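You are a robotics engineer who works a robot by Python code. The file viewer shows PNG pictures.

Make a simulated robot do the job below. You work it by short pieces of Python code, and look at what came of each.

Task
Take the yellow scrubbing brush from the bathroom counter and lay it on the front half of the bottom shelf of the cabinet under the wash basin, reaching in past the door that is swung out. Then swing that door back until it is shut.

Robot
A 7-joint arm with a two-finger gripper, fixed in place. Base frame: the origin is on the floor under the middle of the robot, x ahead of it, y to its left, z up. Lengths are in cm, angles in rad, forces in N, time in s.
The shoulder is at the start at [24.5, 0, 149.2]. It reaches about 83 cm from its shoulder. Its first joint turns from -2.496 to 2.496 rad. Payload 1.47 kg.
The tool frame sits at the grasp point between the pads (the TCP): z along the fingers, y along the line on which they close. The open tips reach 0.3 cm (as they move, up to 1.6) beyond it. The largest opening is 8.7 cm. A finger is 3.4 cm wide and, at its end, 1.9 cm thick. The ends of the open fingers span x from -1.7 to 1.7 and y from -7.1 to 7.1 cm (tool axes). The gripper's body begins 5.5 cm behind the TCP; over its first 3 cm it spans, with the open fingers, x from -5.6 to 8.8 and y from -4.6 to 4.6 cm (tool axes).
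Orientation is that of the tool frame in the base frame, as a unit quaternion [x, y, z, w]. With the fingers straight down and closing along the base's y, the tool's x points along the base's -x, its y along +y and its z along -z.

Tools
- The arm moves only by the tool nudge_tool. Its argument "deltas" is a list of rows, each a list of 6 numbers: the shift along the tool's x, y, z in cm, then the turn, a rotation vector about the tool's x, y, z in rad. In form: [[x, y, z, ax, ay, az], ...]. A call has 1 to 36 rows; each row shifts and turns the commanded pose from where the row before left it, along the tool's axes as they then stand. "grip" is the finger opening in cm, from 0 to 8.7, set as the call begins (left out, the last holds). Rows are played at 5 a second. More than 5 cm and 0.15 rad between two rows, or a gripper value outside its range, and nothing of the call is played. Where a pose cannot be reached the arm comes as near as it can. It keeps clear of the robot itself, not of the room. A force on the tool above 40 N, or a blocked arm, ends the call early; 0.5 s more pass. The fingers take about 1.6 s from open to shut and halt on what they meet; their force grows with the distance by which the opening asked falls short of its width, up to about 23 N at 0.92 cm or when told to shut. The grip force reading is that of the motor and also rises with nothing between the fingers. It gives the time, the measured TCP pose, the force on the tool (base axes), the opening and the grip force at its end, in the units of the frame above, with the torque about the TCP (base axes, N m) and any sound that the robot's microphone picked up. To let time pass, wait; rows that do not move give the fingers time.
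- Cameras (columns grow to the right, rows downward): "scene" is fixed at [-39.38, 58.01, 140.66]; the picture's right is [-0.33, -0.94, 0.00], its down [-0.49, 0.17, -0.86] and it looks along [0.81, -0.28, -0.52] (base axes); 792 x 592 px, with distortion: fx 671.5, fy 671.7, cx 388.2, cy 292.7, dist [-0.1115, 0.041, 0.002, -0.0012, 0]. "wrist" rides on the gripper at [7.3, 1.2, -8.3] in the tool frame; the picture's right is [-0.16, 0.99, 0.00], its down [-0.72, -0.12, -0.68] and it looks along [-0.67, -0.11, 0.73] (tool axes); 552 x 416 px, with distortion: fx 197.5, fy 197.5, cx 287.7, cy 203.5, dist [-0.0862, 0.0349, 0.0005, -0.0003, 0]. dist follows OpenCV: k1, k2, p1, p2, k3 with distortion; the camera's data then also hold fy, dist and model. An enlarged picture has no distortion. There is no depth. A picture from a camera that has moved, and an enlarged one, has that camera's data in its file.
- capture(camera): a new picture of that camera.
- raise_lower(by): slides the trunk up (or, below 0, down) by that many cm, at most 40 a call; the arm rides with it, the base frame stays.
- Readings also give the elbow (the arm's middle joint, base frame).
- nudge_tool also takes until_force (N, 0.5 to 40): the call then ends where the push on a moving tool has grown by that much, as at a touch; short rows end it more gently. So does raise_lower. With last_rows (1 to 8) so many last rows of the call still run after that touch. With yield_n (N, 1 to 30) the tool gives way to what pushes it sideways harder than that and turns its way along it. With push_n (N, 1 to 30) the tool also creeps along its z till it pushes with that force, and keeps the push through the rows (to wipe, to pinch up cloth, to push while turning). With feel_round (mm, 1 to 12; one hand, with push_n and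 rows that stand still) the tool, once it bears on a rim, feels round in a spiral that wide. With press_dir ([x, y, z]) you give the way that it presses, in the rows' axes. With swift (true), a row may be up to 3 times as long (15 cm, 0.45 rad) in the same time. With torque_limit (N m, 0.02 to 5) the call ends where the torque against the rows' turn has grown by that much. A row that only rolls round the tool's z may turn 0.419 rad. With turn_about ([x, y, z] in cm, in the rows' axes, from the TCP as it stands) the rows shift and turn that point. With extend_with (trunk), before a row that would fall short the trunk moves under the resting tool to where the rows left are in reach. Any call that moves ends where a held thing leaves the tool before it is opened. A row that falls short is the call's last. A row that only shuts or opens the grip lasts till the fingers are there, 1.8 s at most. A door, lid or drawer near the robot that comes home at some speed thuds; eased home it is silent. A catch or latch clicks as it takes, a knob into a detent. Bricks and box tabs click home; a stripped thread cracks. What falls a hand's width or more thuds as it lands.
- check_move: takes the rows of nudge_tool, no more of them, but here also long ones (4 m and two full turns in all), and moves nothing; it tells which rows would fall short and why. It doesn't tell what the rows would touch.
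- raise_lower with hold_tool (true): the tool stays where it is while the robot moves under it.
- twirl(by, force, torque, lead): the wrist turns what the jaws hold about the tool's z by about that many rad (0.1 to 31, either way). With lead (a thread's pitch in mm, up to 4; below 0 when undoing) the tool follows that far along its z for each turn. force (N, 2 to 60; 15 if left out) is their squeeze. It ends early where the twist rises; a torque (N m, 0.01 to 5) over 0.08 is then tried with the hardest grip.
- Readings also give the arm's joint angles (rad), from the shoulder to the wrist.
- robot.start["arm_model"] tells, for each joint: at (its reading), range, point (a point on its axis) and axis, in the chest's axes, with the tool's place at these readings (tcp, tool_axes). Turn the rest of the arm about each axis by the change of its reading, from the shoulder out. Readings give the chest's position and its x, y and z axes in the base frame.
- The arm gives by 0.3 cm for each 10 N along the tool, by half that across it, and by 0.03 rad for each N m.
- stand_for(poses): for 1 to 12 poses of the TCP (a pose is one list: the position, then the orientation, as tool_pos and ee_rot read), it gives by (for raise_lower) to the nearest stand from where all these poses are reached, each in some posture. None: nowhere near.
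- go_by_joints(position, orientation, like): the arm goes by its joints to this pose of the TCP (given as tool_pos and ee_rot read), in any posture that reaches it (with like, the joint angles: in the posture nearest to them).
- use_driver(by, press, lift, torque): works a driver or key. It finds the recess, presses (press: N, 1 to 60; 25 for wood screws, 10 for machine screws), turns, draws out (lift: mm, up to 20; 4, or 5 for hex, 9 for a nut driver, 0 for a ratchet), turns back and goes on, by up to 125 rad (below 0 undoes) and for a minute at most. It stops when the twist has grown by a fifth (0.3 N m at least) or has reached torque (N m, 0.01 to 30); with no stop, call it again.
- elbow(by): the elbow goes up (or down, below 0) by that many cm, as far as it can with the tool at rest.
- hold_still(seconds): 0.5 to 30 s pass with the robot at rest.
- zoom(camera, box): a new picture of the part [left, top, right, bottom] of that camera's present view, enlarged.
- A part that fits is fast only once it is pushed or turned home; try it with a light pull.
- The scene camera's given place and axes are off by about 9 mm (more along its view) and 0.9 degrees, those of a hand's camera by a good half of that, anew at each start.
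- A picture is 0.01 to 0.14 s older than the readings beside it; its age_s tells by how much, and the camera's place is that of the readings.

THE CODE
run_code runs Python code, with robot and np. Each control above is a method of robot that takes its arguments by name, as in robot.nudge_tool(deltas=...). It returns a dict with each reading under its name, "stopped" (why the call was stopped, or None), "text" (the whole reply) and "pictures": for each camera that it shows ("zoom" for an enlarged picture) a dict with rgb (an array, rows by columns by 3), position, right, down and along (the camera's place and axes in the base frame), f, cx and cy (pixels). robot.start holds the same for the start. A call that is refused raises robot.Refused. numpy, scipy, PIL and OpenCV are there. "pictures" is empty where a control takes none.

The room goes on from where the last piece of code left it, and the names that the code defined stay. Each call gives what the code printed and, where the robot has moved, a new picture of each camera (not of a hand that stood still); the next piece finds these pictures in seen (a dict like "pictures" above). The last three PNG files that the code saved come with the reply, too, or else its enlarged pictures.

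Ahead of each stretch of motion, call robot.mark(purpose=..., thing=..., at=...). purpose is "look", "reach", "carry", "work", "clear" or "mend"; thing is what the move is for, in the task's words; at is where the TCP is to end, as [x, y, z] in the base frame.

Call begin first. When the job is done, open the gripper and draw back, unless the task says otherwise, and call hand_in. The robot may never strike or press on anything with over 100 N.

Request:
begin()

```text
The code runs in /workdir/runs/start0.
t: 0.0
tool_pos: [35.28, 22.22, 108.07]
ee_rot: [0.0, 1.0, 0.0, 0.0]
force: [-0.3, 0.4, 0.0]
wrist_torque: [-0.03, -0.02, 0.04]
opening: 8.68
grip_force: 0.0
joint angles: [-1.264, 0.145, -0.627, 0.637, -1.787, -0.686, 0.159]
elbow: [19.58, 19.67, 126.37]
trunk travel left (down, up): [-78.2, 45.8]
chest position: [-0.06, 0.05, 140.66]
chest axes: [[1.0, 0.0, 0.0], [0.0, 1.0, 0.0], [0.0, 0.0, 1.0]]
at 0 s; pictures: scene, wrist
```

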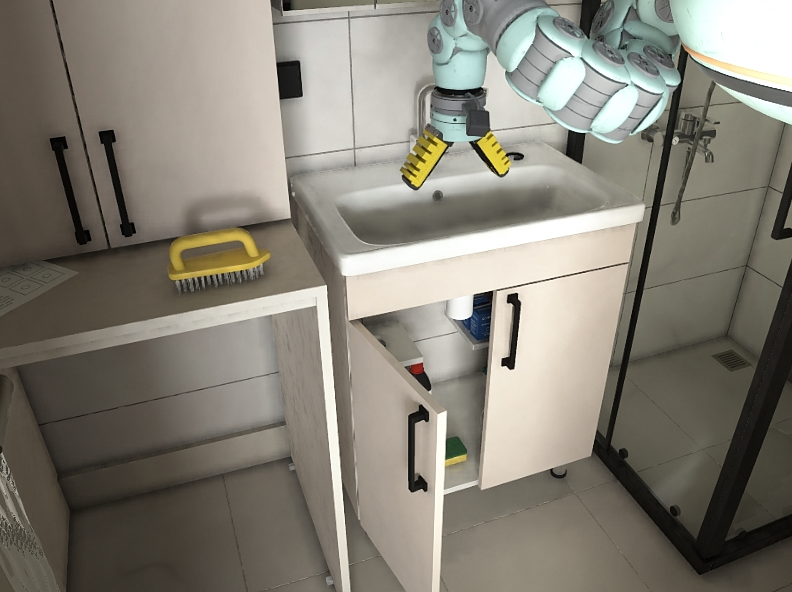

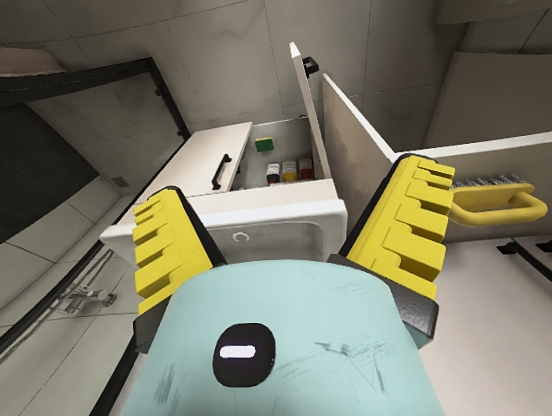

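```python
import json
print(robot.start.keys())
print(robot.start['arm_model'])
for k,v in robot.start['pictures'].items():
    print(k,{a:b for a,b in v.items() if a!='rgb'})
z1=robot.zoom(camera='scene',box=[150,200,310,320])
z2=robot.zoom(camera='scene',box=[330,270,530,420])
z3=robot.zoom(camera='scene',box=[330,390,590,592])
print({a:b for a,b in z1['pictures']['zoom'].items() if a!='rgb'}, z1['pictures']['zoom']['rgb'].shape)
```

```text
dict_keys(['stopped', 'text', 't', 'tool_pos', 'ee_rot', 'force', 'wrist_torque', 'opening', 'grip_force', 'joint angles', 'elbow', 'trunk travel left (down, up)', 'chest position', 'chest axes', 'pictures', 'arm_model'])
{'at': [-1.26327, 0.14451, -0.62657, 0.63757, -1.78774, -0.68661, 0.15952], 'range': [[-2.46091, 2.46091], [-0.41888, 0.64577], [-0.62832, 0.62832], [-0.29671, 0.64577], [-2.86234, 2.86234], [-0.68068, 0.68068], [-3.00197, 3.00197]], 'point': [[24.5, 0.0, 8.5], [25.11, 1.92, -9.15], [23.57, 6.16, -16.87], [19.63, 19.7, -14.29], [23.72, 20.36, -12.09], [35.41, 22.23, -14.38], [35.4, 22.24, -20.38]], 'axis': [[0.0, 0.0, -1.0], [2.8592, -0.9082, 0.0], [-0.5495, -1.73, -0.8397], [1.6736, 1.1424, -3.4488], [0.8718, 0.14, 0.4694], [0.476, -2.962, -0.001], [-0.0006, 0.0002, -1.0]], 'slides': [False, False, False, False, False, False, False], 'tcp': [35.4, 22.24, -32.62], 'tool_axes': [[-1.0, 0.0002, 0.0006], [0.0002, 1.0, 0.0002], [-0.0006, 0.0002, -1.0]]}
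scene {'position': array([-39.38,  58.01, 140.66]), 'right': array([-0.329 , -0.9443,  0.    ]), 'down': array([-0.4863,  0.1694, -0.8572]), 'along': array([ 0.8095, -0.282 , -0.515 ]), 'f': 671.5, 'cx': 388.2, 'cy': 292.7, 'fy': 671.7, 'dist': array([-0.1115,  0.041 ,  0.002 , -0.0012,  0.    ]), 'model': 'radial', 'age_s': 0.093}
wrist {'position': array([ 28.16,  23.57, 116.58]), 'right': array([ 1.589e-01,  9.873e-01, -5.000e-04]), 'down': array([ 0.7246, -0.1162,  0.6794]), 'along': array([ 0.6706, -0.1083, -0.7338]), 'f': 197.5, 'cx': 287.7, 'cy': 203.5, 'fy': 197.5, 'dist': array([-0.0862,  0.0349,  0.0005, -0.0003,  0.    ]), 'model': 'radial', 'age_s': 0.022}
{'position': array([-39.38,  58.01, 140.66]), 'right': array([-0.329 , -0.9443,  0.    ]), 'down': array([-0.4863,  0.1694, -0.8572]), 'along': array([ 0.8095, -0.282 , -0.515 ]), 'f': 3238.7, 'cx': 1167.9, 'cy': 455.1, 'age_s': 0.093} (588, 792, 3)
at 0 s; pictures: 002_zoom.png, 003_zoom.png, 004_zoom.png
```

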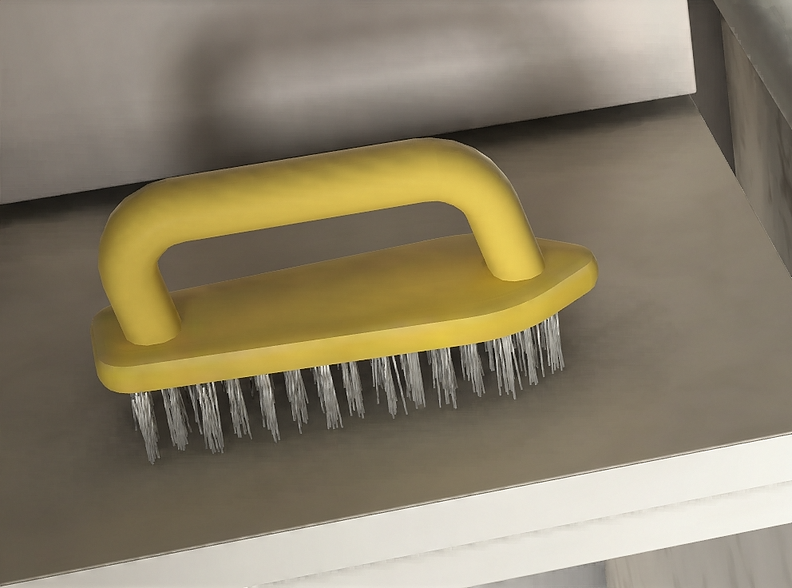

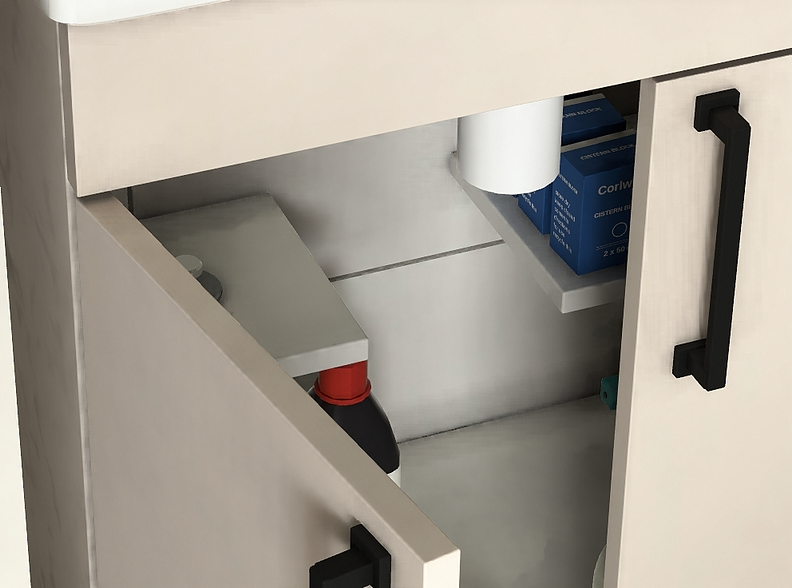

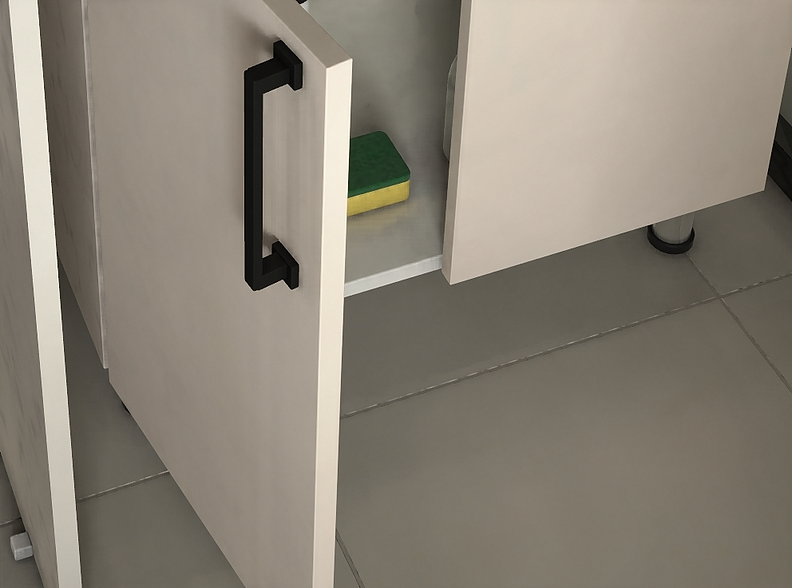

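```python
w1=robot.zoom(camera='wrist',box=[225,100,345,195])
w2=robot.zoom(camera='wrist',box=[432,130,552,250])
w3=robot.zoom(camera='wrist',box=[250,30,370,130])
for w in (w1,w2,w3): print({a:b for a,b in w['pictures']['zoom'].items() if a!='rgb'}, w['pictures']['zoom']['rgb'].shape)
```

```text
{'position': array([ 28.16,  23.57, 116.58]), 'right': array([ 1.589e-01,  9.873e-01, -5.000e-04]), 'down': array([ 0.7246, -0.1162,  0.6794]), 'along': array([ 0.6706, -0.1083, -0.7338]), 'f': 840.1, 'cx': 287.8, 'cy': 453.3, 'age_s': 0.022} (417, 552, 3)
{'position': array([ 28.16,  23.57, 116.58]), 'right': array([ 1.589e-01,  9.873e-01, -5.000e-04]), 'down': array([ 0.7246, -0.1162,  0.6794]), 'along': array([ 0.6706, -0.1083, -0.7338]), 'f': 650.0, 'cx': -422.8, 'cy': 255.9, 'age_s': 0.022} (417, 552, 3)
{'position': array([ 28.16,  23.57, 116.58]), 'right': array([ 1.589e-01,  9.873e-01, -5.000e-04]), 'down': array([ 0.7246, -0.1162,  0.6794]), 'along': array([ 0.6706, -0.1083, -0.7338]), 'f': 756.8, 'cx': 185.1, 'cy': 702.5, 'age_s': 0.022} (417, 552, 3)
at 0 s; pictures: 005_zoom.png, 006_zoom.png, 007_zoom.png
```

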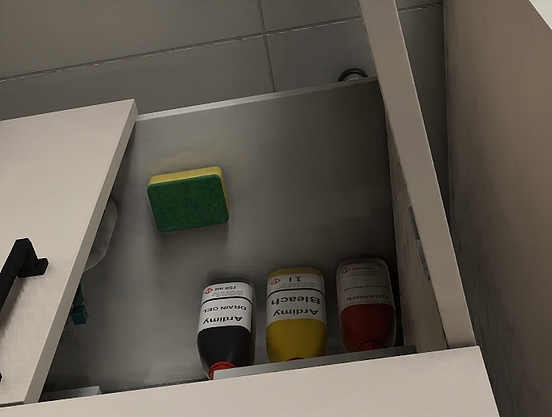

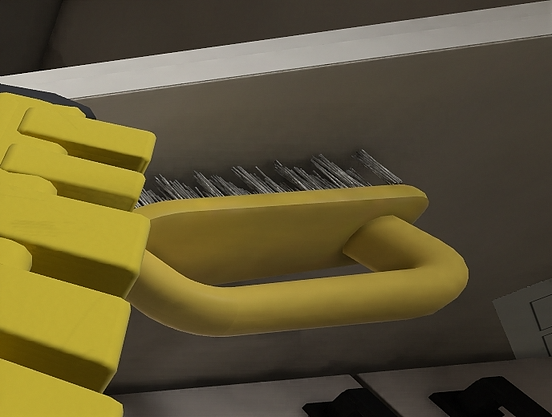

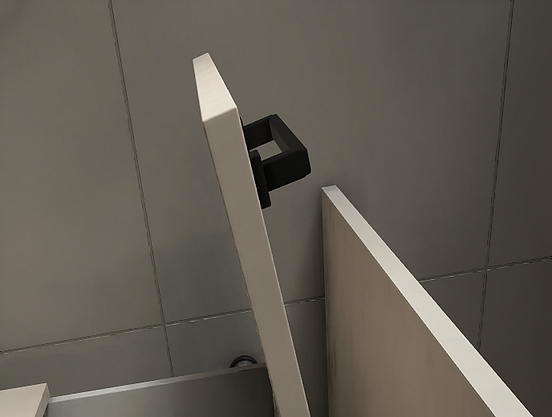

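```python
import cv2
from scipy.spatial.transform import Rotation as R
from PIL import Image
np.set_printoptions(precision=2,suppress=True)
def P(r): return r['pictures']['zoom']
def ray(c,u,v):
    if 'dist' in c and c['dist'] is not None:
        K=np.array([[c['f'],0,c['cx']],[0,c.get('fy',c['f']),c['cy']],[0,0,1.]])
        x,y=cv2.undistortPointsIter(np.array([[[u,v]]],float),K,np.array(c['dist'],float),None,None,(3,100,1e-9))[0,0]
    else: x,y=(u-c['cx'])/c['f'],(v-c['cy'])/c['f']
    d=np.array(c['along'])+x*np.array(c['right'])+y*np.array(c['down'])
    return np.array(c['position'],float),d/np.linalg.norm(d)
def tri(*obs):
    A=np.zeros((3,3));b=np.zeros(3);rs=[ray(*o) for o in obs]
    for p,d in rs:
        M=np.eye(3)-np.outer(d,d);A+=M;b+=M@p
    x=np.linalg.solve(A,b)
    return x,[round(float(np.linalg.norm(np.cross(x-p,d))),2) for p,d in rs]
def onp(c,u,v,ax,val):
    p,d=ray(c,u,v);return p+d*(val-p[ax])/d[ax]
def proj(c,X):
    X=np.atleast_2d(X)-np.array(c['position'])
    x=X@c['right']/(X@c['along']);y=X@c['down']/(X@c['along'])
    if 'dist' in c:
        k1,k2,p1,p2,k3=c['dist'];r2=x*x+y*y;s=1+k1*r2+k2*r2*r2
        x,y=x*s+2*p1*x*y+p2*(r2+2*x*x),y*s+p1*(r2+2*y*y)+2*p2*x*y
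    return np.stack([x*c['f']+c['cx'],y*c.get('fy',c['f'])+c['cy']],1)
S0=robot.start['pictures']['scene'];W0=robot.start['pictures']['wrist']
Z1,Z2,Z3,W1,W2,W3=map(P,(z1,z2,z3,w1,w2,w3))
print('door top outer',tri((Z3,327,68),(W3,237,108)))
print('door top inner',tri((Z3,352,60),(W3,203,122)))
print('rdoor bottom',tri((Z3,450,285),(W1,135,99)))
print('sponge top front right',tri((Z3,410,176),(W1,148,185)))
print('sponge top back right',tri((Z3,384,130),(W1,159,233)))
print('counter corner',tri((S0,326,286),(W0,393,160)))
print('basin front left',tri((S0,342,262),(W0,345,205)))
print('basin front right',tri((S0,645,206),(W0,101,237)))
print('brush blunt end handle foot',tri((Z1,150,345),(W2,390,216)))
print('brush bristle',tri((Z1,153,463),(W2,360,150)))
print('handle top mid',tri((Z1,160,181),(W2,455,303)))
print('red cap',tri((Z2,343,385),(W1,222,368)))
print('upper shelf corner',tri((Z2,367,340),(W1,213,378)))
```

```text
door top outer (array([32.04, 25.23, 72.02]), [0.14, 0.14])
door top inner (array([32.32, 23.61, 71.88]), [0.13, 0.13])
rdoor bottom (array([61.08, -0.43, 16.  ]), [0.5, 0.5])
sponge top front right (array([69.48, -0.39, 21.06]), [0.34, 0.34])
sponge top back right (array([76.01, -0.85, 20.62]), [0.34, 0.34])
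counter corner (array([46.73, 37.94, 88.94]), [0.1, 0.1])
basin front left (array([59.9 , 31.62, 85.01]), [0.39, 0.39])
basin front right (array([ 59.75, -31.31,  86.83]), [0.41, 0.41])
brush blunt end handle foot (array([53.87, 58.97, 92.13]), [0.2, 0.2])
brush bristle (array([52.43, 59.51, 88.77]), [0.18, 0.18])
handle top mid (array([54.5 , 57.79, 97.2 ]), [0.11, 0.11])
red cap (array([86.61,  6.3 , 36.41]), [0.11, 0.11])
upper shelf corner (array([83.48,  6.17, 42.24]), [0.02, 0.02])
at 0 s; pictures: none, as the robot has not moved
```

```python
print('counter front edge',onp(Z1,0,584,2,89),onp(Z1,790,433,2,89),onp(W2,90,96,2,89),onp(W2,550,29,2,89))
print('upper cabinet bottom',onp(Z1,0,204,2,89),onp(Z1,695,93,2,89),onp(W2,130,393,2,89),onp(W2,550,357,2,89))
print('bristles', onp(Z1,153,463,2,89),onp(Z1,455,409,2,89),onp(Z1,505,398,2,89),onp(Z1,562,368,2,89))
for z in (92.4,):
  print('body top', [onp(Z1,u,v,2,z) for u,v in [(95,320),(96,355),(112,367),(490,312),(530,300),(595,256),(590,248),(470,234),(180,290)]])
print('handle top', onp(Z1,180,190,2,97.4),onp(Z1,425,150,2,97.4))
zs=17.8
print('shelf front edge',onp(W1,137,120,2,zs),onp(W1,378,82,2,zs),onp(Z3,345,284,2,zs),onp(Z3,442,255,2,zs))
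print('shelf left side',onp(W1,385,130,2,zs),onp(W1,398,270,2,zs))
print('sponge top',[onp(W1,u,v,2,20.8) for u,v in [(148,185),(220,174),(230,222),(159,233)]])
print('sponge bottom',[onp(W1,u,v,2,zs) for u,v in [(150,176),(220,166)]],onp(Z3,408,199,2,zs))
print('bottles',[onp(W1,u,v,2,zs) for u,v in [(228,277),(294,267),(362,258)]])
print('shelf back', onp(Z2,400,443,2,zs),onp(Z2,600,395,2,zs))
print('door hinge top', onp(Z2,78,197,2,72),onp(Z2,115,196,2,72),onp(W1,448,348,2,72),onp(W1,476,345,2,72))
print('apron bottom', onp(Z2,78,195,0,61.3),onp(Z2,640,80,0,61.3))
print('rdoor top', onp(Z2,655,82,0,61.3),onp(Z2,641,81,2,72),onp(Z2,655,82,2,72), onp(S0,628,265,2,72))
print('door bottom', onp(W3,193,60,2,16),onp(W3,208,53,2,16),onp(Z3,110,380,2,16))
print('side panel', onp(W3,322,187,2,0),onp(W3,336,185,2,0))
print('handle', tri((Z3,245,72),(W3,310,172)), tri((Z3,262,83),(W3,306,150)))
print('trap',ray(Z2,508,180))
print(robot.start['text'])
z4=robot.zoom(camera='scene',box=[380,0,792,300])
z5=robot.zoom(camera='scene',box=[0,0,400,300])
z6=robot.zoom(camera='scene',box=[385,70,535,200])
```

```text
counter front edge [46.12 64.15 89.  ] [46.99 40.46 89.  ] [47.06 44.96 89.  ] [46.76 63.59 89.  ]
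upper cabinet bottom [71.86 63.24 89.  ] [73.01 37.91 89.  ] [72.9  56.56 89.  ] [72.94 82.83 89.  ]
bristles [51.67 59.44 89.  ] [51.94 50.14 89.  ] [52.12 48.53 89.  ] [53.46 46.47 89.  ]
body top [array([55.16, 60.4 , 92.4 ]), array([52.83, 60.51, 92.4 ]), array([51.9, 60.1, 92.4]), array([51.64, 48.72, 92.4 ]), array([52.02, 47.41, 92.4 ]), array([54.32, 44.92, 92.4 ]), array([54.93, 44.97, 92.4 ]), array([57.21, 48.49, 92.4 ]), array([56.32, 57.74, 92.4 ])]
handle top [52.97 57.25 97.4 ] [53.34 49.91 97.4 ]
shelf front edge [63.07 -0.   17.8 ] [63.25 28.26 17.8 ] [62.48  8.35 17.8 ] [62.72 -0.88 17.8 ]
shelf left side [68.86 28.6  17.8 ] [87.89 28.78 17.8 ]
sponge top [array([69.74, -0.15, 20.8 ]), array([69.77,  8.66, 20.8 ]), array([76.02,  8.57, 20.8 ]), array([76.08, -0.5 , 20.8 ])]
sponge bottom [array([69.96, -0.34, 17.8 ]), array([70.08,  8.41, 17.8 ])] [69.74 -0.91 17.8 ]
bottles [array([85.33,  6.19, 17.8 ]), array([85.24, 15.17, 17.8 ]), array([85.34, 24.23, 17.8 ])]
shelf back [101.21  -4.28  17.8 ] [101.56 -20.93  17.8 ]
door hinge top [61.49 30.63 72.  ] [60.99 28.94 72.  ] [61.37 28.72 72.  ] [61.41 30.51 72.  ]
apron bottom [61.3  30.68 72.24] [61.3   0.97 72.8 ]
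rdoor top [61.3   0.1  72.51] [62.38  0.3  72.  ] [62.05 -0.33 72.  ] [ 62.51 -32.56  72.  ]
door bottom [32.54 23.62 16.  ] [32.25 25.2  16.  ] [60.9  29.81 16.  ]
side panel [48.21 38.13  0.  ] [48.28 39.91  0.  ]
handle (array([35.37, 28.7 , 69.98]), [0.12, 0.12]) (array([34.29, 28.34, 70.04]), [0.36, 0.36])
trap (array([-39.38,  58.01, 140.66]), array([ 0.75, -0.37, -0.54]))
t: 0.0
tool_pos: [35.28, 22.22, 108.07]
ee_rot: [0.0, 1.0, 0.0, 0.0]
force: [-0.3, 0.4, 0.0]
wrist_torque: [-0.03, -0.02, 0.04]
opening: 8.68
grip_force: 0.0
joint angles: [-1.264, 0.145, -0.627, 0.637, -1.787, -0.686, 0.159]
elbow: [19.58, 19.67, 126.37]
trunk travel left (down, up): [-78.2, 45.8]
chest position: [-0.06, 0.05, 140.66]
chest axes: [[1.0, 0.0, 0.0], [0.0, 1.0, 0.0], [0.0, 0.0, 1.0]]
at 0 s; pictures: 008_zoom.png, 009_zoom.png, 010_zoom.png
```

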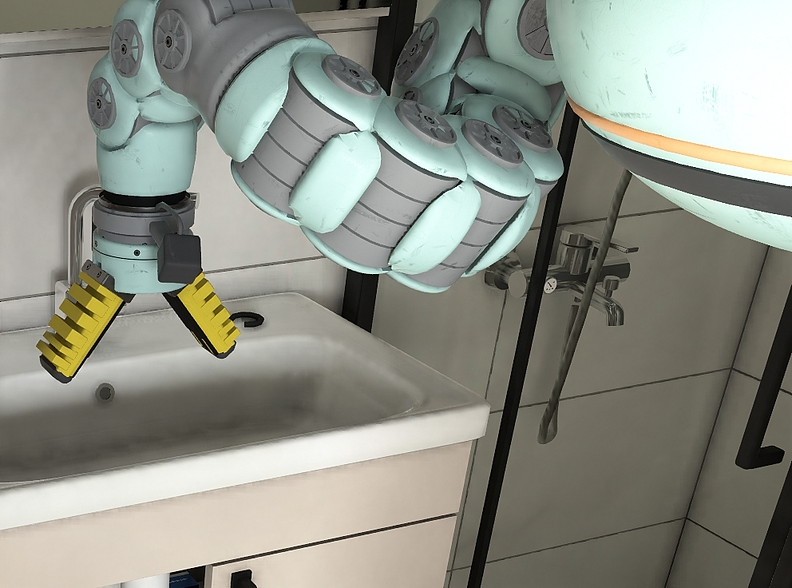

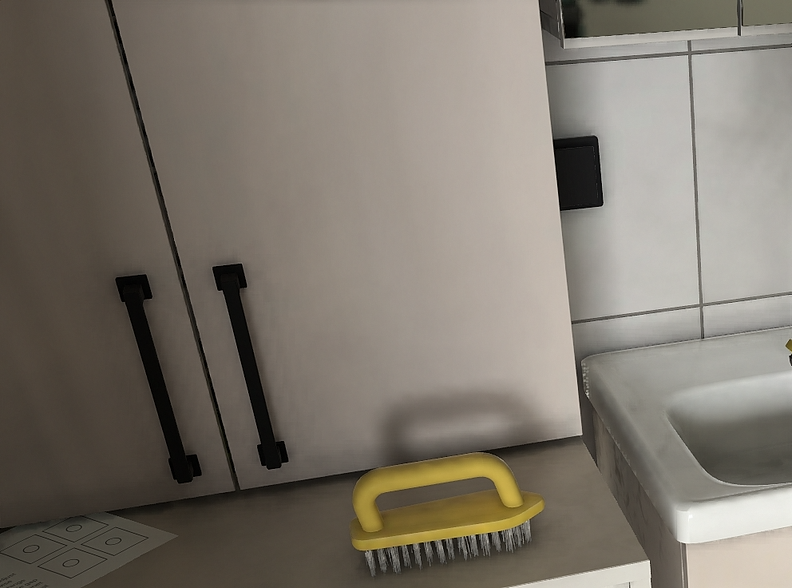

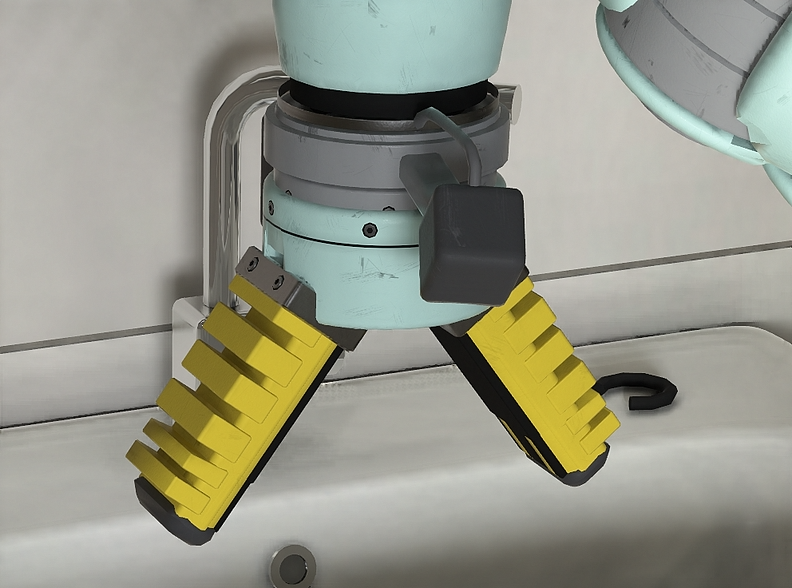

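```python
from scipy.optimize import least_squares
am=robot.start['arm_model'];q0=np.array(am['at'])
NS=[1,3,2,4,1,3,1]
def chain(q,par,axes):
    # par: start distances and spacings
    st=[0,par[0],par[1],par[2],par[3],par[4],par[5]];sp=[0,par[7],par[8],par[9],0,par[10],0]
    p=np.array([24.5,0,8.5]);Rm=np.eye(3);s=0;pts=[];ax=[];allp=[p.copy()];ss=[0]
    for j in range(7):
        sub=[]
        for k in range(NS[j]):
            s2=st[j]+k*sp[j];p=p+Rm@np.array([0,0,-(s2-s)]);s=s2
            sub.append(p.copy());allp.append(p.copy());ss.append(s)
            a=Rm@axes[j]
            Rm=Rm@R.from_rotvec(np.array(axes[j],float)*q[j]).as_matrix()
        pts.append(np.mean(sub,0));ax.append(a*NS[j])
    p=p+Rm@np.array([0,0,-(par[6]-s)]);allp.append(p.copy());ss.append(par[6])
    return np.array(pts),np.array(ax),p,Rm,np.array(allp),np.array(ss)
# find axes
cands=[np.array(v,float) for v in [(1,0,0),(-1,0,0),(0,1,0),(0,-1,0),(0,0,1),(0,0,-1)]]
axes=[];Rm=np.eye(3)
for j in range(7):
    loc=Rm.T@np.array(am['axis'][j])/NS[j];print(j,loc)
    a=max(cands,key=lambda c:c@loc);axes.append(a);Rm=Rm@R.from_rotvec(a*q0[j]*NS[j]).as_matrix()
Rtool0=np.round(Rm.T@np.array(am['tool_axes']).T);print(Rm.T@np.array(am['tool_axes']).T)
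def res(par):
    pts,ax,p,_,_,_=chain(q0,par,axes)
    return np.r_[(pts-np.array(am['point'])).ravel(),p-am['tcp']]
sol=least_squares(res,[13,26,36,53,62,72,84,4.5,4.5,4.5,4]);par=sol.x;print(par,np.abs(sol.fun).max())
print(chain(q0,par,axes)[4]+[0,0,140.66])
def ori(yaw,tilt,roll=0):
    # fingers point down, leaned by tilt toward heading yaw (deg); camera on the near/under side
    return R.from_euler('z',yaw,degrees=True)*R.from_euler('y',-tilt,degrees=True)*R.from_quat([0,1,0,0])*R.from_euler('z',roll,degrees=True)
print(ori(90,40).as_matrix())
for tilt in (0,15,25,35,45,55):
    a=robot.stand_for(poses=[[54.3,53.5,96.3]+list(ori(90,tilt).as_quat())])
    b=robot.stand_for(poses=[[73,18,25.2]+list(ori(15,tilt).as_quat())])
    print(tilt,a['text'],'|',b['text'])
```

```text
0 [ 0.  0. -1.]
1 [-0. -1.  0.]
2 [-1.  0.  0.]
3 [-0. -1. -0.]
4 [-0. -0. -1.]
5 [ 0. -1. -0.]
6 [-0. -0. -1.]
[[-1. -0. -0.]
 [-0.  1. -0.]
 [ 0. -0. -1.]]
[ 7.57 22.7  30.33 50.44 55.25 69.98 82.22  8.35  6.77  5.8   4.97] 5.7535300369705915
[[ 24.5    0.   149.16]
 [ 24.5    0.   149.16]
 [ 24.5    0.   141.59]
 [ 24.86   1.15 133.33]
 [ 25.58   3.41 125.33]
 [ 25.39   2.79 126.75]
 [ 22.3    6.18 121.77]
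 [ 21.56   6.54 121.53]
 [ 18.48  11.45 121.66]
 [ 18.54  16.94 123.51]
 [ 21.72  20.86 126.35]
 [ 24.09  21.24 127.63]
 [ 28.28  21.91 129.89]
 [ 33.1   22.69 128.91]
 [ 36.21  23.19 125.06]
 [ 36.21  23.19 120.28]
 [ 36.2   23.2  108.04]]
[[-0.   -1.    0.  ]
 [-0.77  0.    0.64]
 [-0.64 -0.   -0.77]]
0 by: None | by: None
15 by: None | by: None
25 by: None | by: -70.0
35 by: None | by: -70.0
45 by: -30.0 | by: -70.0
55 by: -30.0 | by: -70.0
at 0 s; pictures: scene, wrist
```

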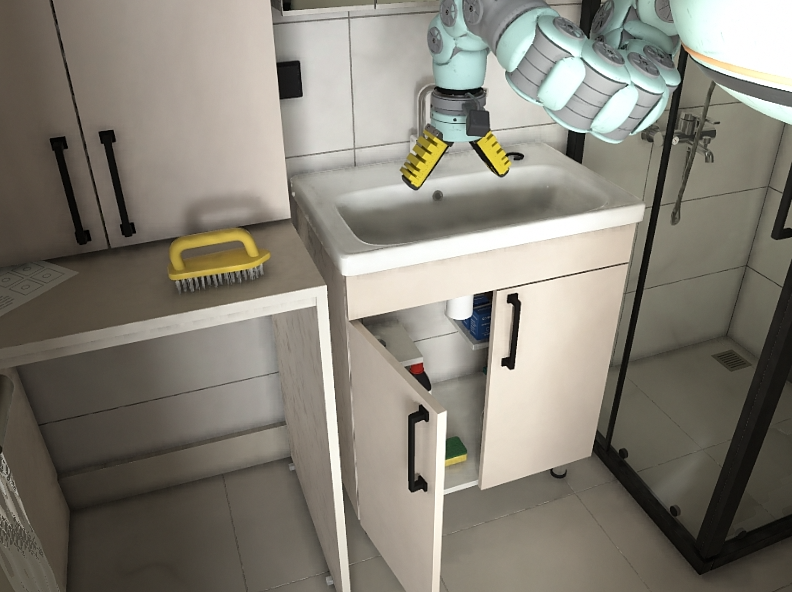

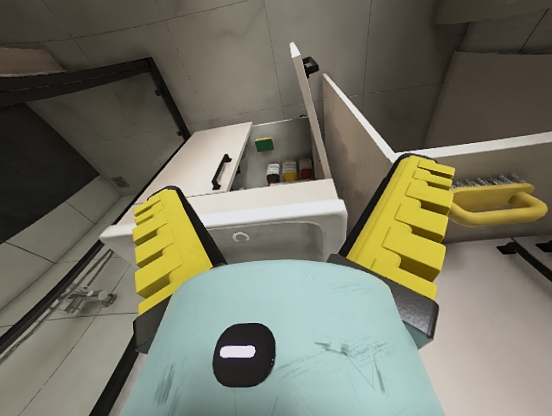

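```python
def res(par):
    pts,ax,p,_,_,_=chain(q0,par,axes)
    u=ax/np.linalg.norm(ax,axis=1)[:,None]
    d=pts-np.array(am['point']);d=d-u*(d*u).sum(1)[:,None]
    return np.r_[d.ravel(),p-am['tcp'],0.01*(par-np.array([13,26,36,53,60,72,84,4.5,4.5,4.5,4]))]
sol=least_squares(res,[13,26,36,53,60,72,84,4.5,4.5,4.5,4]);par=sol.x;print(par,sol.fun[:24].reshape(-1,3))
print(chain(q0,par,axes)[4]+[0,0,140.66])
import inspect
print([m for m in dir(robot) if not m.startswith('_')])
```

```text
[ 7.53 22.73 30.44 53.   56.19 72.   82.39  8.89  7.84  5.98  4.53] [[ 0.    0.    0.  ]
 [-0.1  -0.3   1.42]
 [ 0.35 -0.39  0.56]
 [-0.07 -6.11 -2.06]
 [ 0.58  1.25 -1.45]
 [-2.51 -0.4   1.53]
 [ 0.67  1.26  0.  ]
 [ 0.67  1.27  0.  ]]
[[ 24.5    0.   149.16]
 [ 24.5    0.   149.16]
 [ 24.5    0.   141.63]
 [ 24.89   1.22 132.83]
 [ 25.65   3.63 124.32]
 [ 25.33   2.6  126.65]
 [ 21.75   6.54 120.89]
 [ 21.87   6.48 120.93]
 [ 18.69  11.54 121.06]
 [ 18.75  17.2  122.97]
 [ 22.03  21.25 125.9 ]
 [ 26.07  21.89 128.08]
 [ 28.85  22.34 129.57]
 [ 33.24  23.04 128.68]
 [ 36.08  23.5  125.17]
 [ 36.07  23.51 118.43]
 [ 36.07  23.51 108.04]]
['Refused', 'start']
at 0 s; pictures: none, as the robot has not moved
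```

```python
LAST=np.cumsum(NS)
def res(par):
    pts,ax,p,_,allp,_=chain(q0,par,axes)
    d=allp[LAST]-np.array(am['point'])
    return np.r_[d.ravel(),p-am['tcp']]
sol=least_squares(res,[8,23,33,53,57,72,84,5,5,5,4]);par=sol.x;print(par,np.abs(sol.fun).max())
print(chain(q0,par,axes)[4]+[0,0,140.66])
from PIL import ImageDraw
im=Image.fromarray(P(z4)['rgb']);d=ImageDraw.Draw(im)
for u,v in proj(P(z4),chain(q0,par,axes)[4]+[0,0,140.66]): d.ellipse([u-3,v-3,u+3,v+3],fill='red')
im.save('fit.png')
```

```text
[ 8.5  22.6  31.99 50.77 55.59 70.98 83.22  4.7   4.69  4.7   4.69] 0.0047275036140881355
[[ 24.5    0.   149.16]
 [ 24.5    0.   149.16]
 [ 24.5    0.   140.66]
 [ 24.7    0.64 136.01]
 [ 25.11   1.92 131.51]
 [ 25.71   3.8  127.24]
 [ 23.57   6.16 123.79]
 [ 19.5    8.1  122.46]
 [ 17.    12.07 122.56]
 [ 17.05  16.52 124.06]
 [ 19.63  19.7  126.37]
 [ 23.72  20.36 128.57]
 [ 27.92  21.03 130.83]
 [ 32.47  21.76 129.91]
 [ 35.41  22.23 126.28]
 [ 35.4   22.24 120.28]
 [ 35.4   22.24 108.04]]
at 0 s; pictures: fit.png
```

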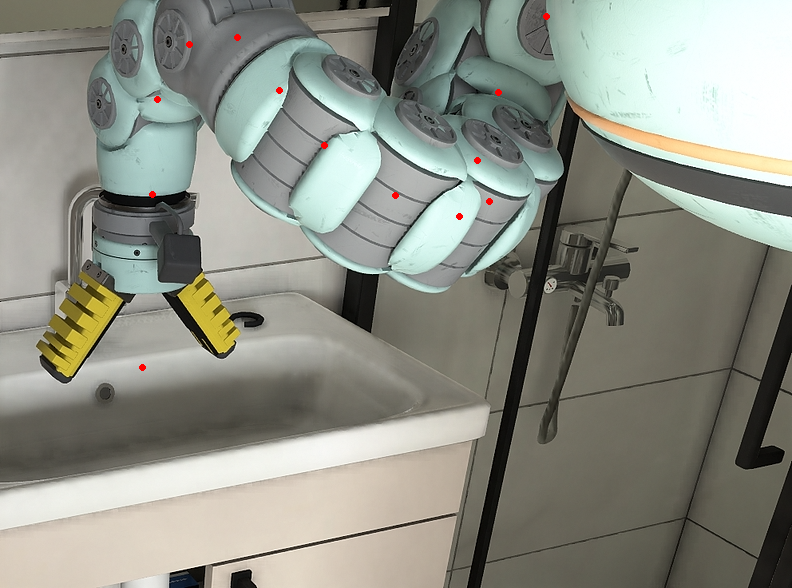

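```python
rng_=np.array(am['range'])
ST=np.array([0,8.5,13.2,17.9,22.6,27.3,32,36.7,41.4,46.1,50.8,55.6,60.3,65,71,83.23])
JI=np.repeat(np.arange(7),NS)
def rot(j,a):
    c,s=np.cos(a),-np.sin(a)
    if j in (0,4,6): return np.array([[c,-s,0],[s,c,0],[0,0,1]])
    if j==2: return np.array([[1,0,0],[0,c,-s],[0,s,c]])
    return np.array([[c,0,s],[0,1,0],[-s,0,c]])
def fk(q,cz,jac=False):
    p=np.array([24.44,0.03,8.5+cz]);Rm=np.eye(3);pts=[];axs=[]
    for i,j in enumerate(JI):
        pts.append(p);axs.append(Rm@axes[j]);Rm=Rm@rot(j,q[j]);p=p-Rm[:,2]*(ST[i+1]-ST[i])
    pts.append(p);pts=np.array(pts);Rt=Rm@Rtool0
    if not jac: return p,Rt,pts
    axs=np.array(axs);Jf=np.c_[np.cross(axs,p-pts[:-1]),axs];J=np.zeros((7,6));np.add.at(J,JI,Jf)
    return p,Rt,pts,J.T
def ik(pos,Rg,cz,q,it=80,w=20,mar=0.0):
    q=np.array(q,float);Rg=Rg.as_matrix();lo,hi=rng_[:,0]+mar,rng_[:,1]-mar
    for _ in range(it):
        p,Rt,pts,J=fk(q,cz,True)
        e=np.r_[pos-p,w*cv2.Rodrigues(Rg@Rt.T)[0].ravel()];J=J.copy();J[3:]*=w
        if np.linalg.norm(e)<0.02: break
        Wt=1/np.array(NS,float)
        for k in range(4):
            dq=Wt*(J.T@np.linalg.solve((J*Wt)@J.T+4*np.eye(6),e))
            bad=((q<=lo+1e-6)&(dq<0))|((q>=hi-1e-6)&(dq>0))
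            if not bad.any(): break
            Wt[bad]=0
        m=np.abs(dq*NS).max()
        if m>0.4:dq*=0.4/m
        q=np.clip(q+dq,lo,hi)
    return q,np.linalg.norm(e)
rs=np.random.RandomState(0)
def iks(pos,Rg,cz,n=20):
    out=[]
    for _ in range(n):
        q,e=ik(np.array(pos,float),Rg,cz,rs.uniform(rng_[:,0],rng_[:,1])*0.8)
        if e<0.1: out.append(q)
    return np.array(out)
import time;t=time.time()
for tilt in (40,45,50):
  for cz in (125,120,115,110,105):
    s=iks([54.3,52.7,96.2],ori(90,tilt),cz,12);print(tilt,cz,len(s),s[:2])
print(time.time()-t)
def rows_between(p0,R0,p1,R1):
    return list(np.r_[R0.inv().apply(np.array(p1)-p0),(R0.inv()*R1).as_rotvec()])
cur=robot.start
r=robot.check_move(deltas=[rows_between(np.array(cur['tool_pos']),R.from_quat(cur['ee_rot']),[54.3,47,132],ori(90,45))]);print(r)
```

```text
40 125 6 [[-1.25  0.47  0.23  0.02  0.62 -0.36 -0.95]
 [-1.25  0.48  0.24  0.01 -2.52  0.35  2.18]]
40 120 5 [[-1.33  0.49  0.3   0.06  0.58 -0.41 -0.88]
 [-1.33  0.58  0.3  -0.07  0.5  -0.33 -1.05]]
40 115 7 [[-0.5   0.63 -0.28 -0.09 -2.54  0.3   2.44]
 [-1.25  0.49  0.25  0.11  0.53 -0.48 -0.74]]
40 110 4 [[-0.76  0.52 -0.09  0.14 -2.76  0.5   2.61]
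 [-0.52  0.58 -0.25  0.04  0.43 -0.43 -0.52]]
40 105 5 [[-1.21  0.65  0.21  0.    0.33 -0.47 -0.76]
 [-0.64  0.65 -0.17 -0.   -2.65  0.44  2.58]]
45 125 7 [[-0.44  0.46 -0.29  0.02  0.41 -0.28 -0.75]
 [-0.81  0.59 -0.05 -0.18 -2.21  0.19  1.81]]
45 120 9 [[-1.36  0.61  0.35 -0.13  0.61 -0.28 -1.25]
 [-1.08  0.41  0.15  0.18  0.62 -0.44 -0.7 ]]
45 115 9 [[-0.37  0.5  -0.35  0.08  0.34 -0.39 -0.54]
 [-0.39  0.49 -0.34  0.1   0.32 -0.4  -0.54]]
45 110 3 [[-0.32  0.63 -0.38 -0.02 -2.53  0.34  2.56]
 [-1.35  0.52  0.33  0.12  0.59 -0.49 -0.76]]
45 105 5 [[-1.33  0.58  0.3   0.09 -2.67  0.51  2.38]
 [-1.25  0.56  0.26  0.12  0.51 -0.52 -0.7 ]]
50 125 12 [[-1.4   0.42  0.36  0.05  0.96 -0.34 -1.1 ]
 [-1.02  0.36  0.12  0.17  0.72 -0.37 -0.82]]
50 120 8 [[-1.02  0.37  0.13  0.21  0.68 -0.43 -0.7 ]
 [-0.54  0.64 -0.26 -0.21 -1.87  0.18  1.7 ]]
50 115 8 [[-1.51  0.65  0.47 -0.11  0.54 -0.31 -1.27]
 [-0.85  0.4   0.    0.23  0.54 -0.47 -0.6 ]]
50 110 6 [[-1.14  0.45  0.22  0.21 -2.45  0.5   2.53]
 [-0.87  0.44  0.01  0.23 -2.6   0.51  2.6 ]]
50 105 3 [[-0.36  0.56 -0.34  0.11  0.47 -0.43 -0.46]
 [-1.03  0.49  0.13  0.2   0.61 -0.53 -0.56]]
1.5233757495880127
{'stopped': None, 'text': 'would fall short: row 1 (row 1: joint 3, 6 at its end (1 is at the shoulder); short by 24.3 cm and 1.047 rad; another posture of the arm reaches the last pose; with extend_with the robot looks for a place from which the rows are in reach)', 'would fall short': 'row 1 (row 1: joint 3, 6 at its end (1 is at the shoulder); short by 24.3 cm and 1.047 rad; another posture of the arm reaches the last pose; with extend_with the robot looks for a place from which the rows are in reach)', 'pictures': {}}
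at 0 s; pictures: scene, wrist
```

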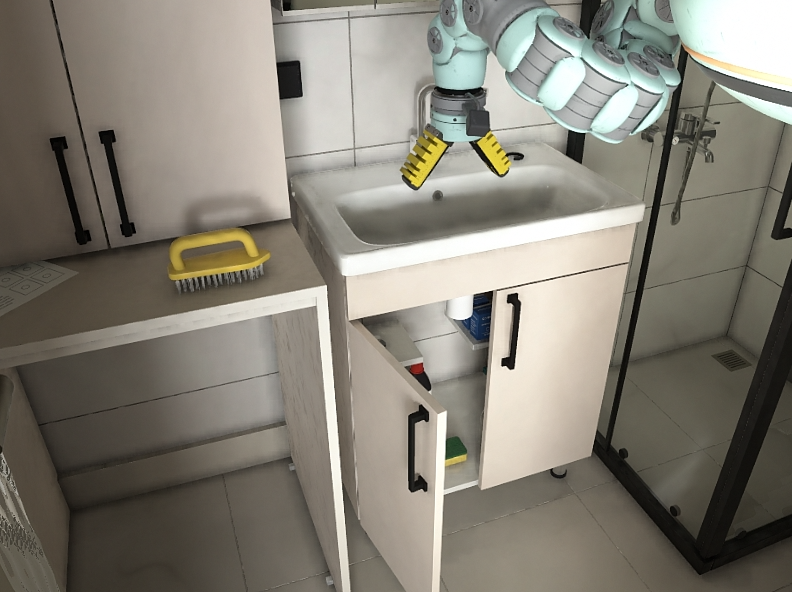

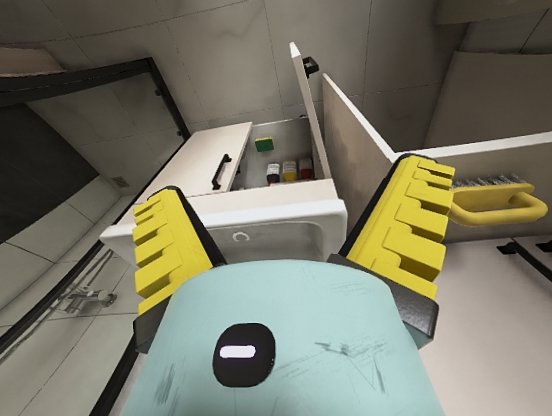

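```python
print('shower',onp(S0,700,573,2,0),onp(S0,594,452,2,0),onp(S0,790,538,2,0))
BOX={'counter':([46.7,38,85],[101,110,89]),'panel':([47,38,0],[101,40,89]),'upcab':([72.5,38,89],[101,110,200]),
'basin':([59.7,-32.5,82],[101,32,87]),'apron':([61.2,-31,72],[101,31,83]),'rdoor':([61.1,-31,16],[63,0.3,72]),'rhandle':([57.3,-5,53],[61.2,-1.8,71]),
'lwall':([63,28.5,16],[101,30.6,72]),'shelf':([62.8,-30,16],[101,30,17.8]),'upshelf':([83.4,6,40.5],[101,29,42.3]),'bottles':([85,2,17],[93,28,40]),
'sponge':([69.6,-0.8,17],[76.2,8.7,21]),'trap':([75,-4,53],[84,4,72]),'shower':([20,-120,0],[101,-38,200])}
HINGE=np.array([61.3,29.7])
def dbox(p,lo,hi):
    d=np.maximum(np.array(lo)-p,p-np.array(hi));return np.linalg.norm(np.maximum(d,0),axis=-1)+np.minimum(d.max(-1),0)
def door_local(p,ang):
    a=np.radians(ang);e=np.array([-np.sin(a),-np.cos(a)]);n=np.array([-np.cos(a),np.sin(a)])
    d=p[:,:2]-HINGE;return np.c_[d@e,d@n,p[:,2]]
def spheres(q,cz,brush=False,openf=False):
    p,Rt,pts=fk(q,cz)
    c=list(pts[1:-1]);r=[6]*9+[5.2,4.8,4.6,4.5,4]
    for loc,rr in [((0,0,-8.5),4.6),((7.3,1.2,-8.3),2.6),((0,0,-3),3.2),((0,0,-0.3),2.2)]+([((0,5.5,-1),2),((0,-5.5,-1),2)] if openf else []):
        c.append(p+Rt@np.array(loc));r.append(rr)
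    if brush:
        Rb=Rt@ori(0,45).as_matrix().T
        for x in(-5,0,5): c.append(p+Rb@np.array([x,0,-4.4]));r.append(2.9)
    return np.array(c),np.array(r)
def clear(q,cz,ang=80,skip=(),**k):
    c,r=spheres(q,cz,**k);o={}
    for n,(lo,hi) in BOX.items(): d=dbox(c,lo,hi)-r;o[n]=(round(float(d.min()),1),int(d.argmin()))
    L=door_local(c,ang)
    d=dbox(L,[0,-0.9,16],[29.8,0.9,72])-r;o['door']=(round(float(d.min()),1),int(d.argmin()))
    d=dbox(L,[24.8,0.9,53],[27.8,4.6,71])-r;o['handle']=(round(float(d.min()),1),int(d.argmin()))
    return sorted([(v,n) for n,v in o.items() if n not in skip])[:3]
for cz in (63,67,71,75):
    s=iks([73,18.3,25.1],ori(12,45),cz,12);print('place',cz,len(s))
    for q in s[np.abs(s[:,4])<1.5][:3] if len(s) else []: print('  ',q,fk(q,cz)[2][9],clear(q,cz,skip=('shelf',),brush=True))
for rel in (-25,-30,-35,-40,-50):
    cz=70;s=iks([47.5,10,cz+rel],ori(12,45),cz,40);print('entry',rel,len(s))
    if len(s):
        s=s[np.abs(s[:,6])<1.7];s=s[np.argsort(s[:,0])]
        for q in s[::max(1,len(s)//5)]: print('  ',q,fk(q,cz)[2][6],fk(q,cz)[2][9])
```

```text
shower [ 30.36 -47.57   0.  ] [ 75.65 -46.42   0.  ] [ 30.09 -77.41   0.  ]
place 63 8
   [-1.16  0.6   0.63 -0.28 -0.2   0.08 -0.17] [49.94 12.82 53.42] [((4.2, 20), 'bottles'), ((4.7, 4), 'door'), ((5.8, 18), 'sponge')]
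   [-0.91  0.14  0.4   0.32  0.36 -0.36  0.54] [45.42  5.52 38.85] [((4.2, 20), 'bottles'), ((5.8, 18), 'sponge'), ((6.3, 20), 'lwall')]
   [-1.05  0.12  0.5   0.29  0.5  -0.34  0.59] [45.58  5.28 39.92] [((4.2, 20), 'bottles'), ((5.8, 18), 'sponge'), ((6.3, 20), 'lwall')]
place 67 10
   [ 0.54  0.11 -0.56  0.15 -1.16 -0.21  0.15] [43.36 10.64 43.57] [((4.2, 20), 'bottles'), ((5.8, 18), 'sponge'), ((6.3, 20), 'lwall')]
   [-0.82  0.15  0.29  0.28  0.18 -0.31  0.48] [44.63  6.7  40.52] [((4.2, 20), 'bottles'), ((5.8, 18), 'sponge'), ((6.3, 20), 'lwall')]
   [-0.25  0.16 -0.14  0.3  -0.37 -0.31  0.17] [43.09  9.94 39.62] [((4.2, 20), 'bottles'), ((5.8, 18), 'sponge'), ((6.3, 20), 'lwall')]
place 71 12
   [-0.85  0.47  0.29 -0.25 -0.02  0.11  0.13] [50.86 14.19 54.16] [((4.2, 20), 'bottles'), ((5.8, 18), 'sponge'), ((6.3, 20), 'lwall')]
   [ 0.36  0.16 -0.43  0.13 -1.03 -0.18  0.36] [44.27  9.53 45.25] [((4.2, 20), 'bottles'), ((5.8, 18), 'sponge'), ((6.3, 20), 'lwall')]
   [-0.06  0.48 -0.26 -0.26  0.74  0.15 -0.47] [52.59 11.09 54.44] [((4.2, 20), 'bottles'), ((5.8, 18), 'sponge'), ((6.3, 20), 'lwall')]
place 75 10
   [ 2.17 -0.34 -0.29  0.1  -0.55 -0.02 -2.21] [47.52 13.53 51.67] [((4.2, 20), 'bottles'), ((5.8, 18), 'sponge'), ((6.3, 20), 'lwall')]
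   [-1.05  0.29  0.32 -0.03  0.52 -0.04 -0.  ] [46.15 12.59 50.03] [((4.2, 20), 'bottles'), ((5.8, 18), 'sponge'), ((6.3, 20), 'lwall')]
   [-0.97  0.34  0.29 -0.1  -0.54  0.02  0.92] [47.53 13.53 51.68] [((4.2, 20), 'bottles'), ((5.8, 18), 'sponge'), ((6.3, 20), 'lwall')]
entry -25 0
entry -30 0
entry -35 0
entry -40 0
entry -50 21
   [-1.25 -0.23  0.39  0.53 -0.23 -0.42  1.66] [ 25.72 -12.1   51.67] [31.74 -8.14 41.05]
   [-0.86 -0.2   0.07  0.52 -0.5  -0.31  0.95] [18.21 -8.73 49.49] [22.53 -5.17 37.92]
   [-0.62 -0.2  -0.1   0.52 -0.5  -0.25  0.48] [15.13 -4.95 49.41] [18.96 -0.67 37.88]
   [-0.5  -0.2  -0.17  0.51 -0.44 -0.22  0.21] [14.13 -2.89 49.66] [17.99  1.8  38.29]
   [-0.46 -0.2  -0.2   0.51 -0.41 -0.21  0.11] [13.86 -2.12 49.8 ] [17.76  2.7  38.5 ]
   [ 0.06 -0.24 -0.49  0.5   0.07 -0.21 -1.23] [13.9   6.8  52.73] [19.81 12.3  42.6 ]
at 0 s; pictures: none, as the robot has not moved
```

```python
from scipy.spatial.transform import Slerp, RotationSpline
from scipy.interpolate import CubicSpline
BOX['shower']=([28,-120,0],[101,-45,200])
def state(r): return np.array(r['tool_pos'],float),R.from_quat(r['ee_rot']),np.array(r['joint angles'],float),r['chest position'][2]
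def path(wps,step=2.5,astep=0.1,n=None,ease=True):
    Ps=np.array([w[0] for w in wps],float);Rs=R.concatenate([w[1] for w in wps])
    L=[max(np.linalg.norm(Ps[i+1]-Ps[i])/step,(Rs[i].inv()*Rs[i+1]).magnitude()/astep,1e-3) for i in range(len(Ps)-1)]
    t=np.r_[0,np.cumsum(L)]
    if n is None: n=int(np.ceil(t[-1]))+(2 if ease else 0)
    v=np.ones(n)
    if ease and n>=5: v[0]=v[-1]=0.35;v[1]=v[-2]=0.72
    s=np.r_[0,np.cumsum(v)]/v.sum()*t[-1];s=np.clip(s,0,t[-1])
    pp=CubicSpline(t,Ps,bc_type='natural')(s);rr=Slerp(t,Rs)(s)
    return [(pp[i],rr[i]) for i in range(n+1)]
def rows(ps): return [[float(x) for x in rows_between(*ps[i],*ps[i+1])] for i in range(len(ps)-1)]
def sim(ps,q,cz,every=3,angs=None,**k):
    for i,(p,Rg) in enumerate(ps):
        q,e=ik(p,Rg,cz,q)
        if i%every==0 or i==len(ps)-1 or e>0.3: print(i,p,q,round(e,1),'elb',fk(q,cz)[2][9],clear(q,cz,ang=80 if angs is None else angs[i],**k)[:2])
    return q
p0,R0,qc,cz=state(cur)
ps=path([(p0,R0),([54.3,48.5,118],ori(90,45))])
print(len(ps));qa=sim(ps,qc,cz,openf=True)
print(robot.check_move(deltas=rows(ps))['text'])
# whole chest-relative route
full=[(p0,R0),([54.3,48.5,118],ori(90,45)),([54.3,52.7,112.2],ori(90,45)),([49,36,101],ori(65,45)),([46,20,91],ori(35,45)),([47.5,10,89],ori(12,45)),([72.5,18.3,93],ori(12,45))]
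full=[(np.array(a,float),b) for a,b in full]
print(robot.check_move(deltas=rows(full))['text'])
qb=sim(path(full[2:6]),qa,cz,brush=True)
qd=sim(path(full[5:7]),qb,cz,brush=True)
```

```text
21
0 [ 35.28  22.22 108.07] [-1.28  0.14 -0.63  0.64 -1.8  -0.68  0.16] 0.2 elb [ 19.28  19.58 126.41] [((23.3, 18), 'counter'), ((23.4, 18), 'panel')]
3 [ 37.45  25.22 109.2 ] [-1.19  0.16 -0.63  0.62 -1.7  -0.67  0.04] 0.0 elb [ 20.54  20.53 126.75] [((23.0, 18), 'counter'), ((23.1, 18), 'panel')]
6 [ 40.6   29.57 110.85] [-1.06  0.17 -0.63  0.58 -1.53 -0.65 -0.14] 0.0 elb [ 22.66  21.52 126.96] [((22.3, 17), 'counter'), ((22.4, 17), 'panel')]
9 [ 43.74  33.91 112.49] [-0.89  0.17 -0.63  0.54 -1.31 -0.64 -0.31] 0.0 elb [ 25.62  22.24 126.91] [((22.1, 17), 'counter'), ((22.2, 17), 'panel')]
12 [ 46.89  38.26 114.13] [-0.67  0.18 -0.63  0.48 -1.04 -0.62 -0.45] 0.0 elb [ 29.6   22.53 126.71] [((19.6, 19), 'upcab'), ((23.2, 17), 'counter')]
15 [ 50.03  42.6  115.77] [-0.39  0.21 -0.62  0.38 -0.7  -0.58 -0.54] 0.0 elb [ 35.01  22.06 126.59] [((15.4, 19), 'upcab'), ((24.8, 17), 'counter')]
18 [ 53.18  46.95 117.41] [-0.15  0.31 -0.55  0.23 -0.18 -0.49 -0.57] 0.0 elb [ 42.76  20.58 127.64] [((11.9, 19), 'upcab'), ((26.4, 17), 'counter')]
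20 [ 54.3  48.5 118. ] [-0.16  0.37 -0.48  0.18  0.06 -0.45 -0.62] 0.0 elb [ 45.56  20.43 128.85] [((10.7, 19), 'upcab'), ((27.0, 17), 'counter')]
every row is in reach
would fall short: row 5 (row 5: the arm would meet the robot's body; short by 9.0 cm and 0.349 rad; another posture of the arm reaches the last pose; with extend_with the robot looks for a place from which the rows are in reach)
0 [ 54.3  52.7 112.2] [-0.46  0.44 -0.28  0.05  0.36 -0.31 -0.72] 0.0 elb [ 46.5   23.67 128.79] [((13.6, 14), 'upcab'), ((15.9, 18), 'counter')]
3 [ 53.05  48.74 109.67] [-0.05  0.32 -0.55  0.11 -0.15 -0.32 -0.57] 0.0 elb [ 43.44  19.86 124.9 ] [((13.4, 20), 'counter'), ((13.8, 18), 'panel')]
6 [ 51.23  43.01 105.92] [-0.16  0.09 -0.63  0.3  -0.59 -0.4  -0.89] 0.0 elb [ 33.92  19.63 120.5 ] [((9.6, 18), 'counter'), ((9.6, 18), 'panel')]
9 [ 49.42  37.3  101.95] [-0.34 -0.   -0.63  0.41 -0.59 -0.38 -1.06] 0.0 elb [ 28.35  18.12 118.45] [((5.7, 19), 'panel'), ((5.7, 20), 'counter')]
12 [47.64 31.6  97.7 ] [-0.4  -0.08 -0.63  0.46 -0.49 -0.32 -1.13] 0.0 elb [ 24.04  15.85 116.65] [((2.0, 20), 'counter'), ((2.0, 20), 'panel')]
15 [46.32 25.73 93.71] [-0.35 -0.15 -0.58  0.47 -0.29 -0.26 -1.17] 0.0 elb [ 20.9   13.52 114.67] [((5.8, 20), 'counter'), ((5.8, 20), 'panel')]
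18 [46.03 19.41 90.8 ] [-0.22 -0.2  -0.48  0.48 -0.05 -0.22 -1.15] 0.0 elb [ 19.01  11.36 112.6 ] [((6.6, 20), 'basin'), ((8.6, 20), 'apron')]
21 [47.   12.52 89.35] [-0.02 -0.22 -0.41  0.48  0.07 -0.19 -1.07] 0.0 elb [ 18.68  10.68 111.56] [((5.0, 20), 'basin'), ((6.7, 20), 'apron')]
23 [47.5 10.  89. ] [ 0.06 -0.23 -0.38  0.48  0.09 -0.19 -1.03] 0.0 elb [ 19.03  10.59 111.19] [((4.4, 20), 'basin'), ((6.1, 20), 'apron')]
0 [47.5 10.  89. ] [ 0.06 -0.23 -0.38  0.48  0.09 -0.19 -1.03] 0.0 elb [ 19.03  10.59 111.19] [((4.4, 20), 'basin'), ((6.1, 20), 'apron')]
3 [52.15 11.54 89.74] [ 0.14 -0.18 -0.45  0.45 -0.09 -0.19 -1.03] 0.0 elb [ 23.62  12.39 111.71] [((-0.2, 20), 'basin'), ((1.9, 20), 'apron')]
6 [58.88 13.78 90.82] [ 0.35 -0.12 -0.52  0.37 -0.38 -0.18 -0.96] 0.0 elb [ 30.24  13.77 112.96] [((-3.5, 20), 'basin'), ((0.5, 20), 'apron')]
9 [65.61 16.01 91.9 ] [ 0.72 -0.08 -0.57  0.23 -0.88 -0.13 -0.65] 0.0 elb [ 36.91  13.19 114.52] [((-2.4, 18), 'basin'), ((1.6, 19), 'apron')]
12 [71.71 18.04 92.87] [ 0.58  0.16 -0.49  0.04 -1.46 -0.15  0.71] 0.0 elb [ 44.45   8.12 114.99] [((-1.4, 18), 'basin'), ((2.6, 18), 'apron')]
13 [72.5 18.3 93. ] [ 0.48  0.2  -0.45  0.04 -1.39 -0.15  0.79] 0.0 elb [ 45.54   8.06 115.32] [((-1.3, 18), 'basin'), ((2.7, 18), 'apron')]
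at 0 s; pictures: scene, wrist
```

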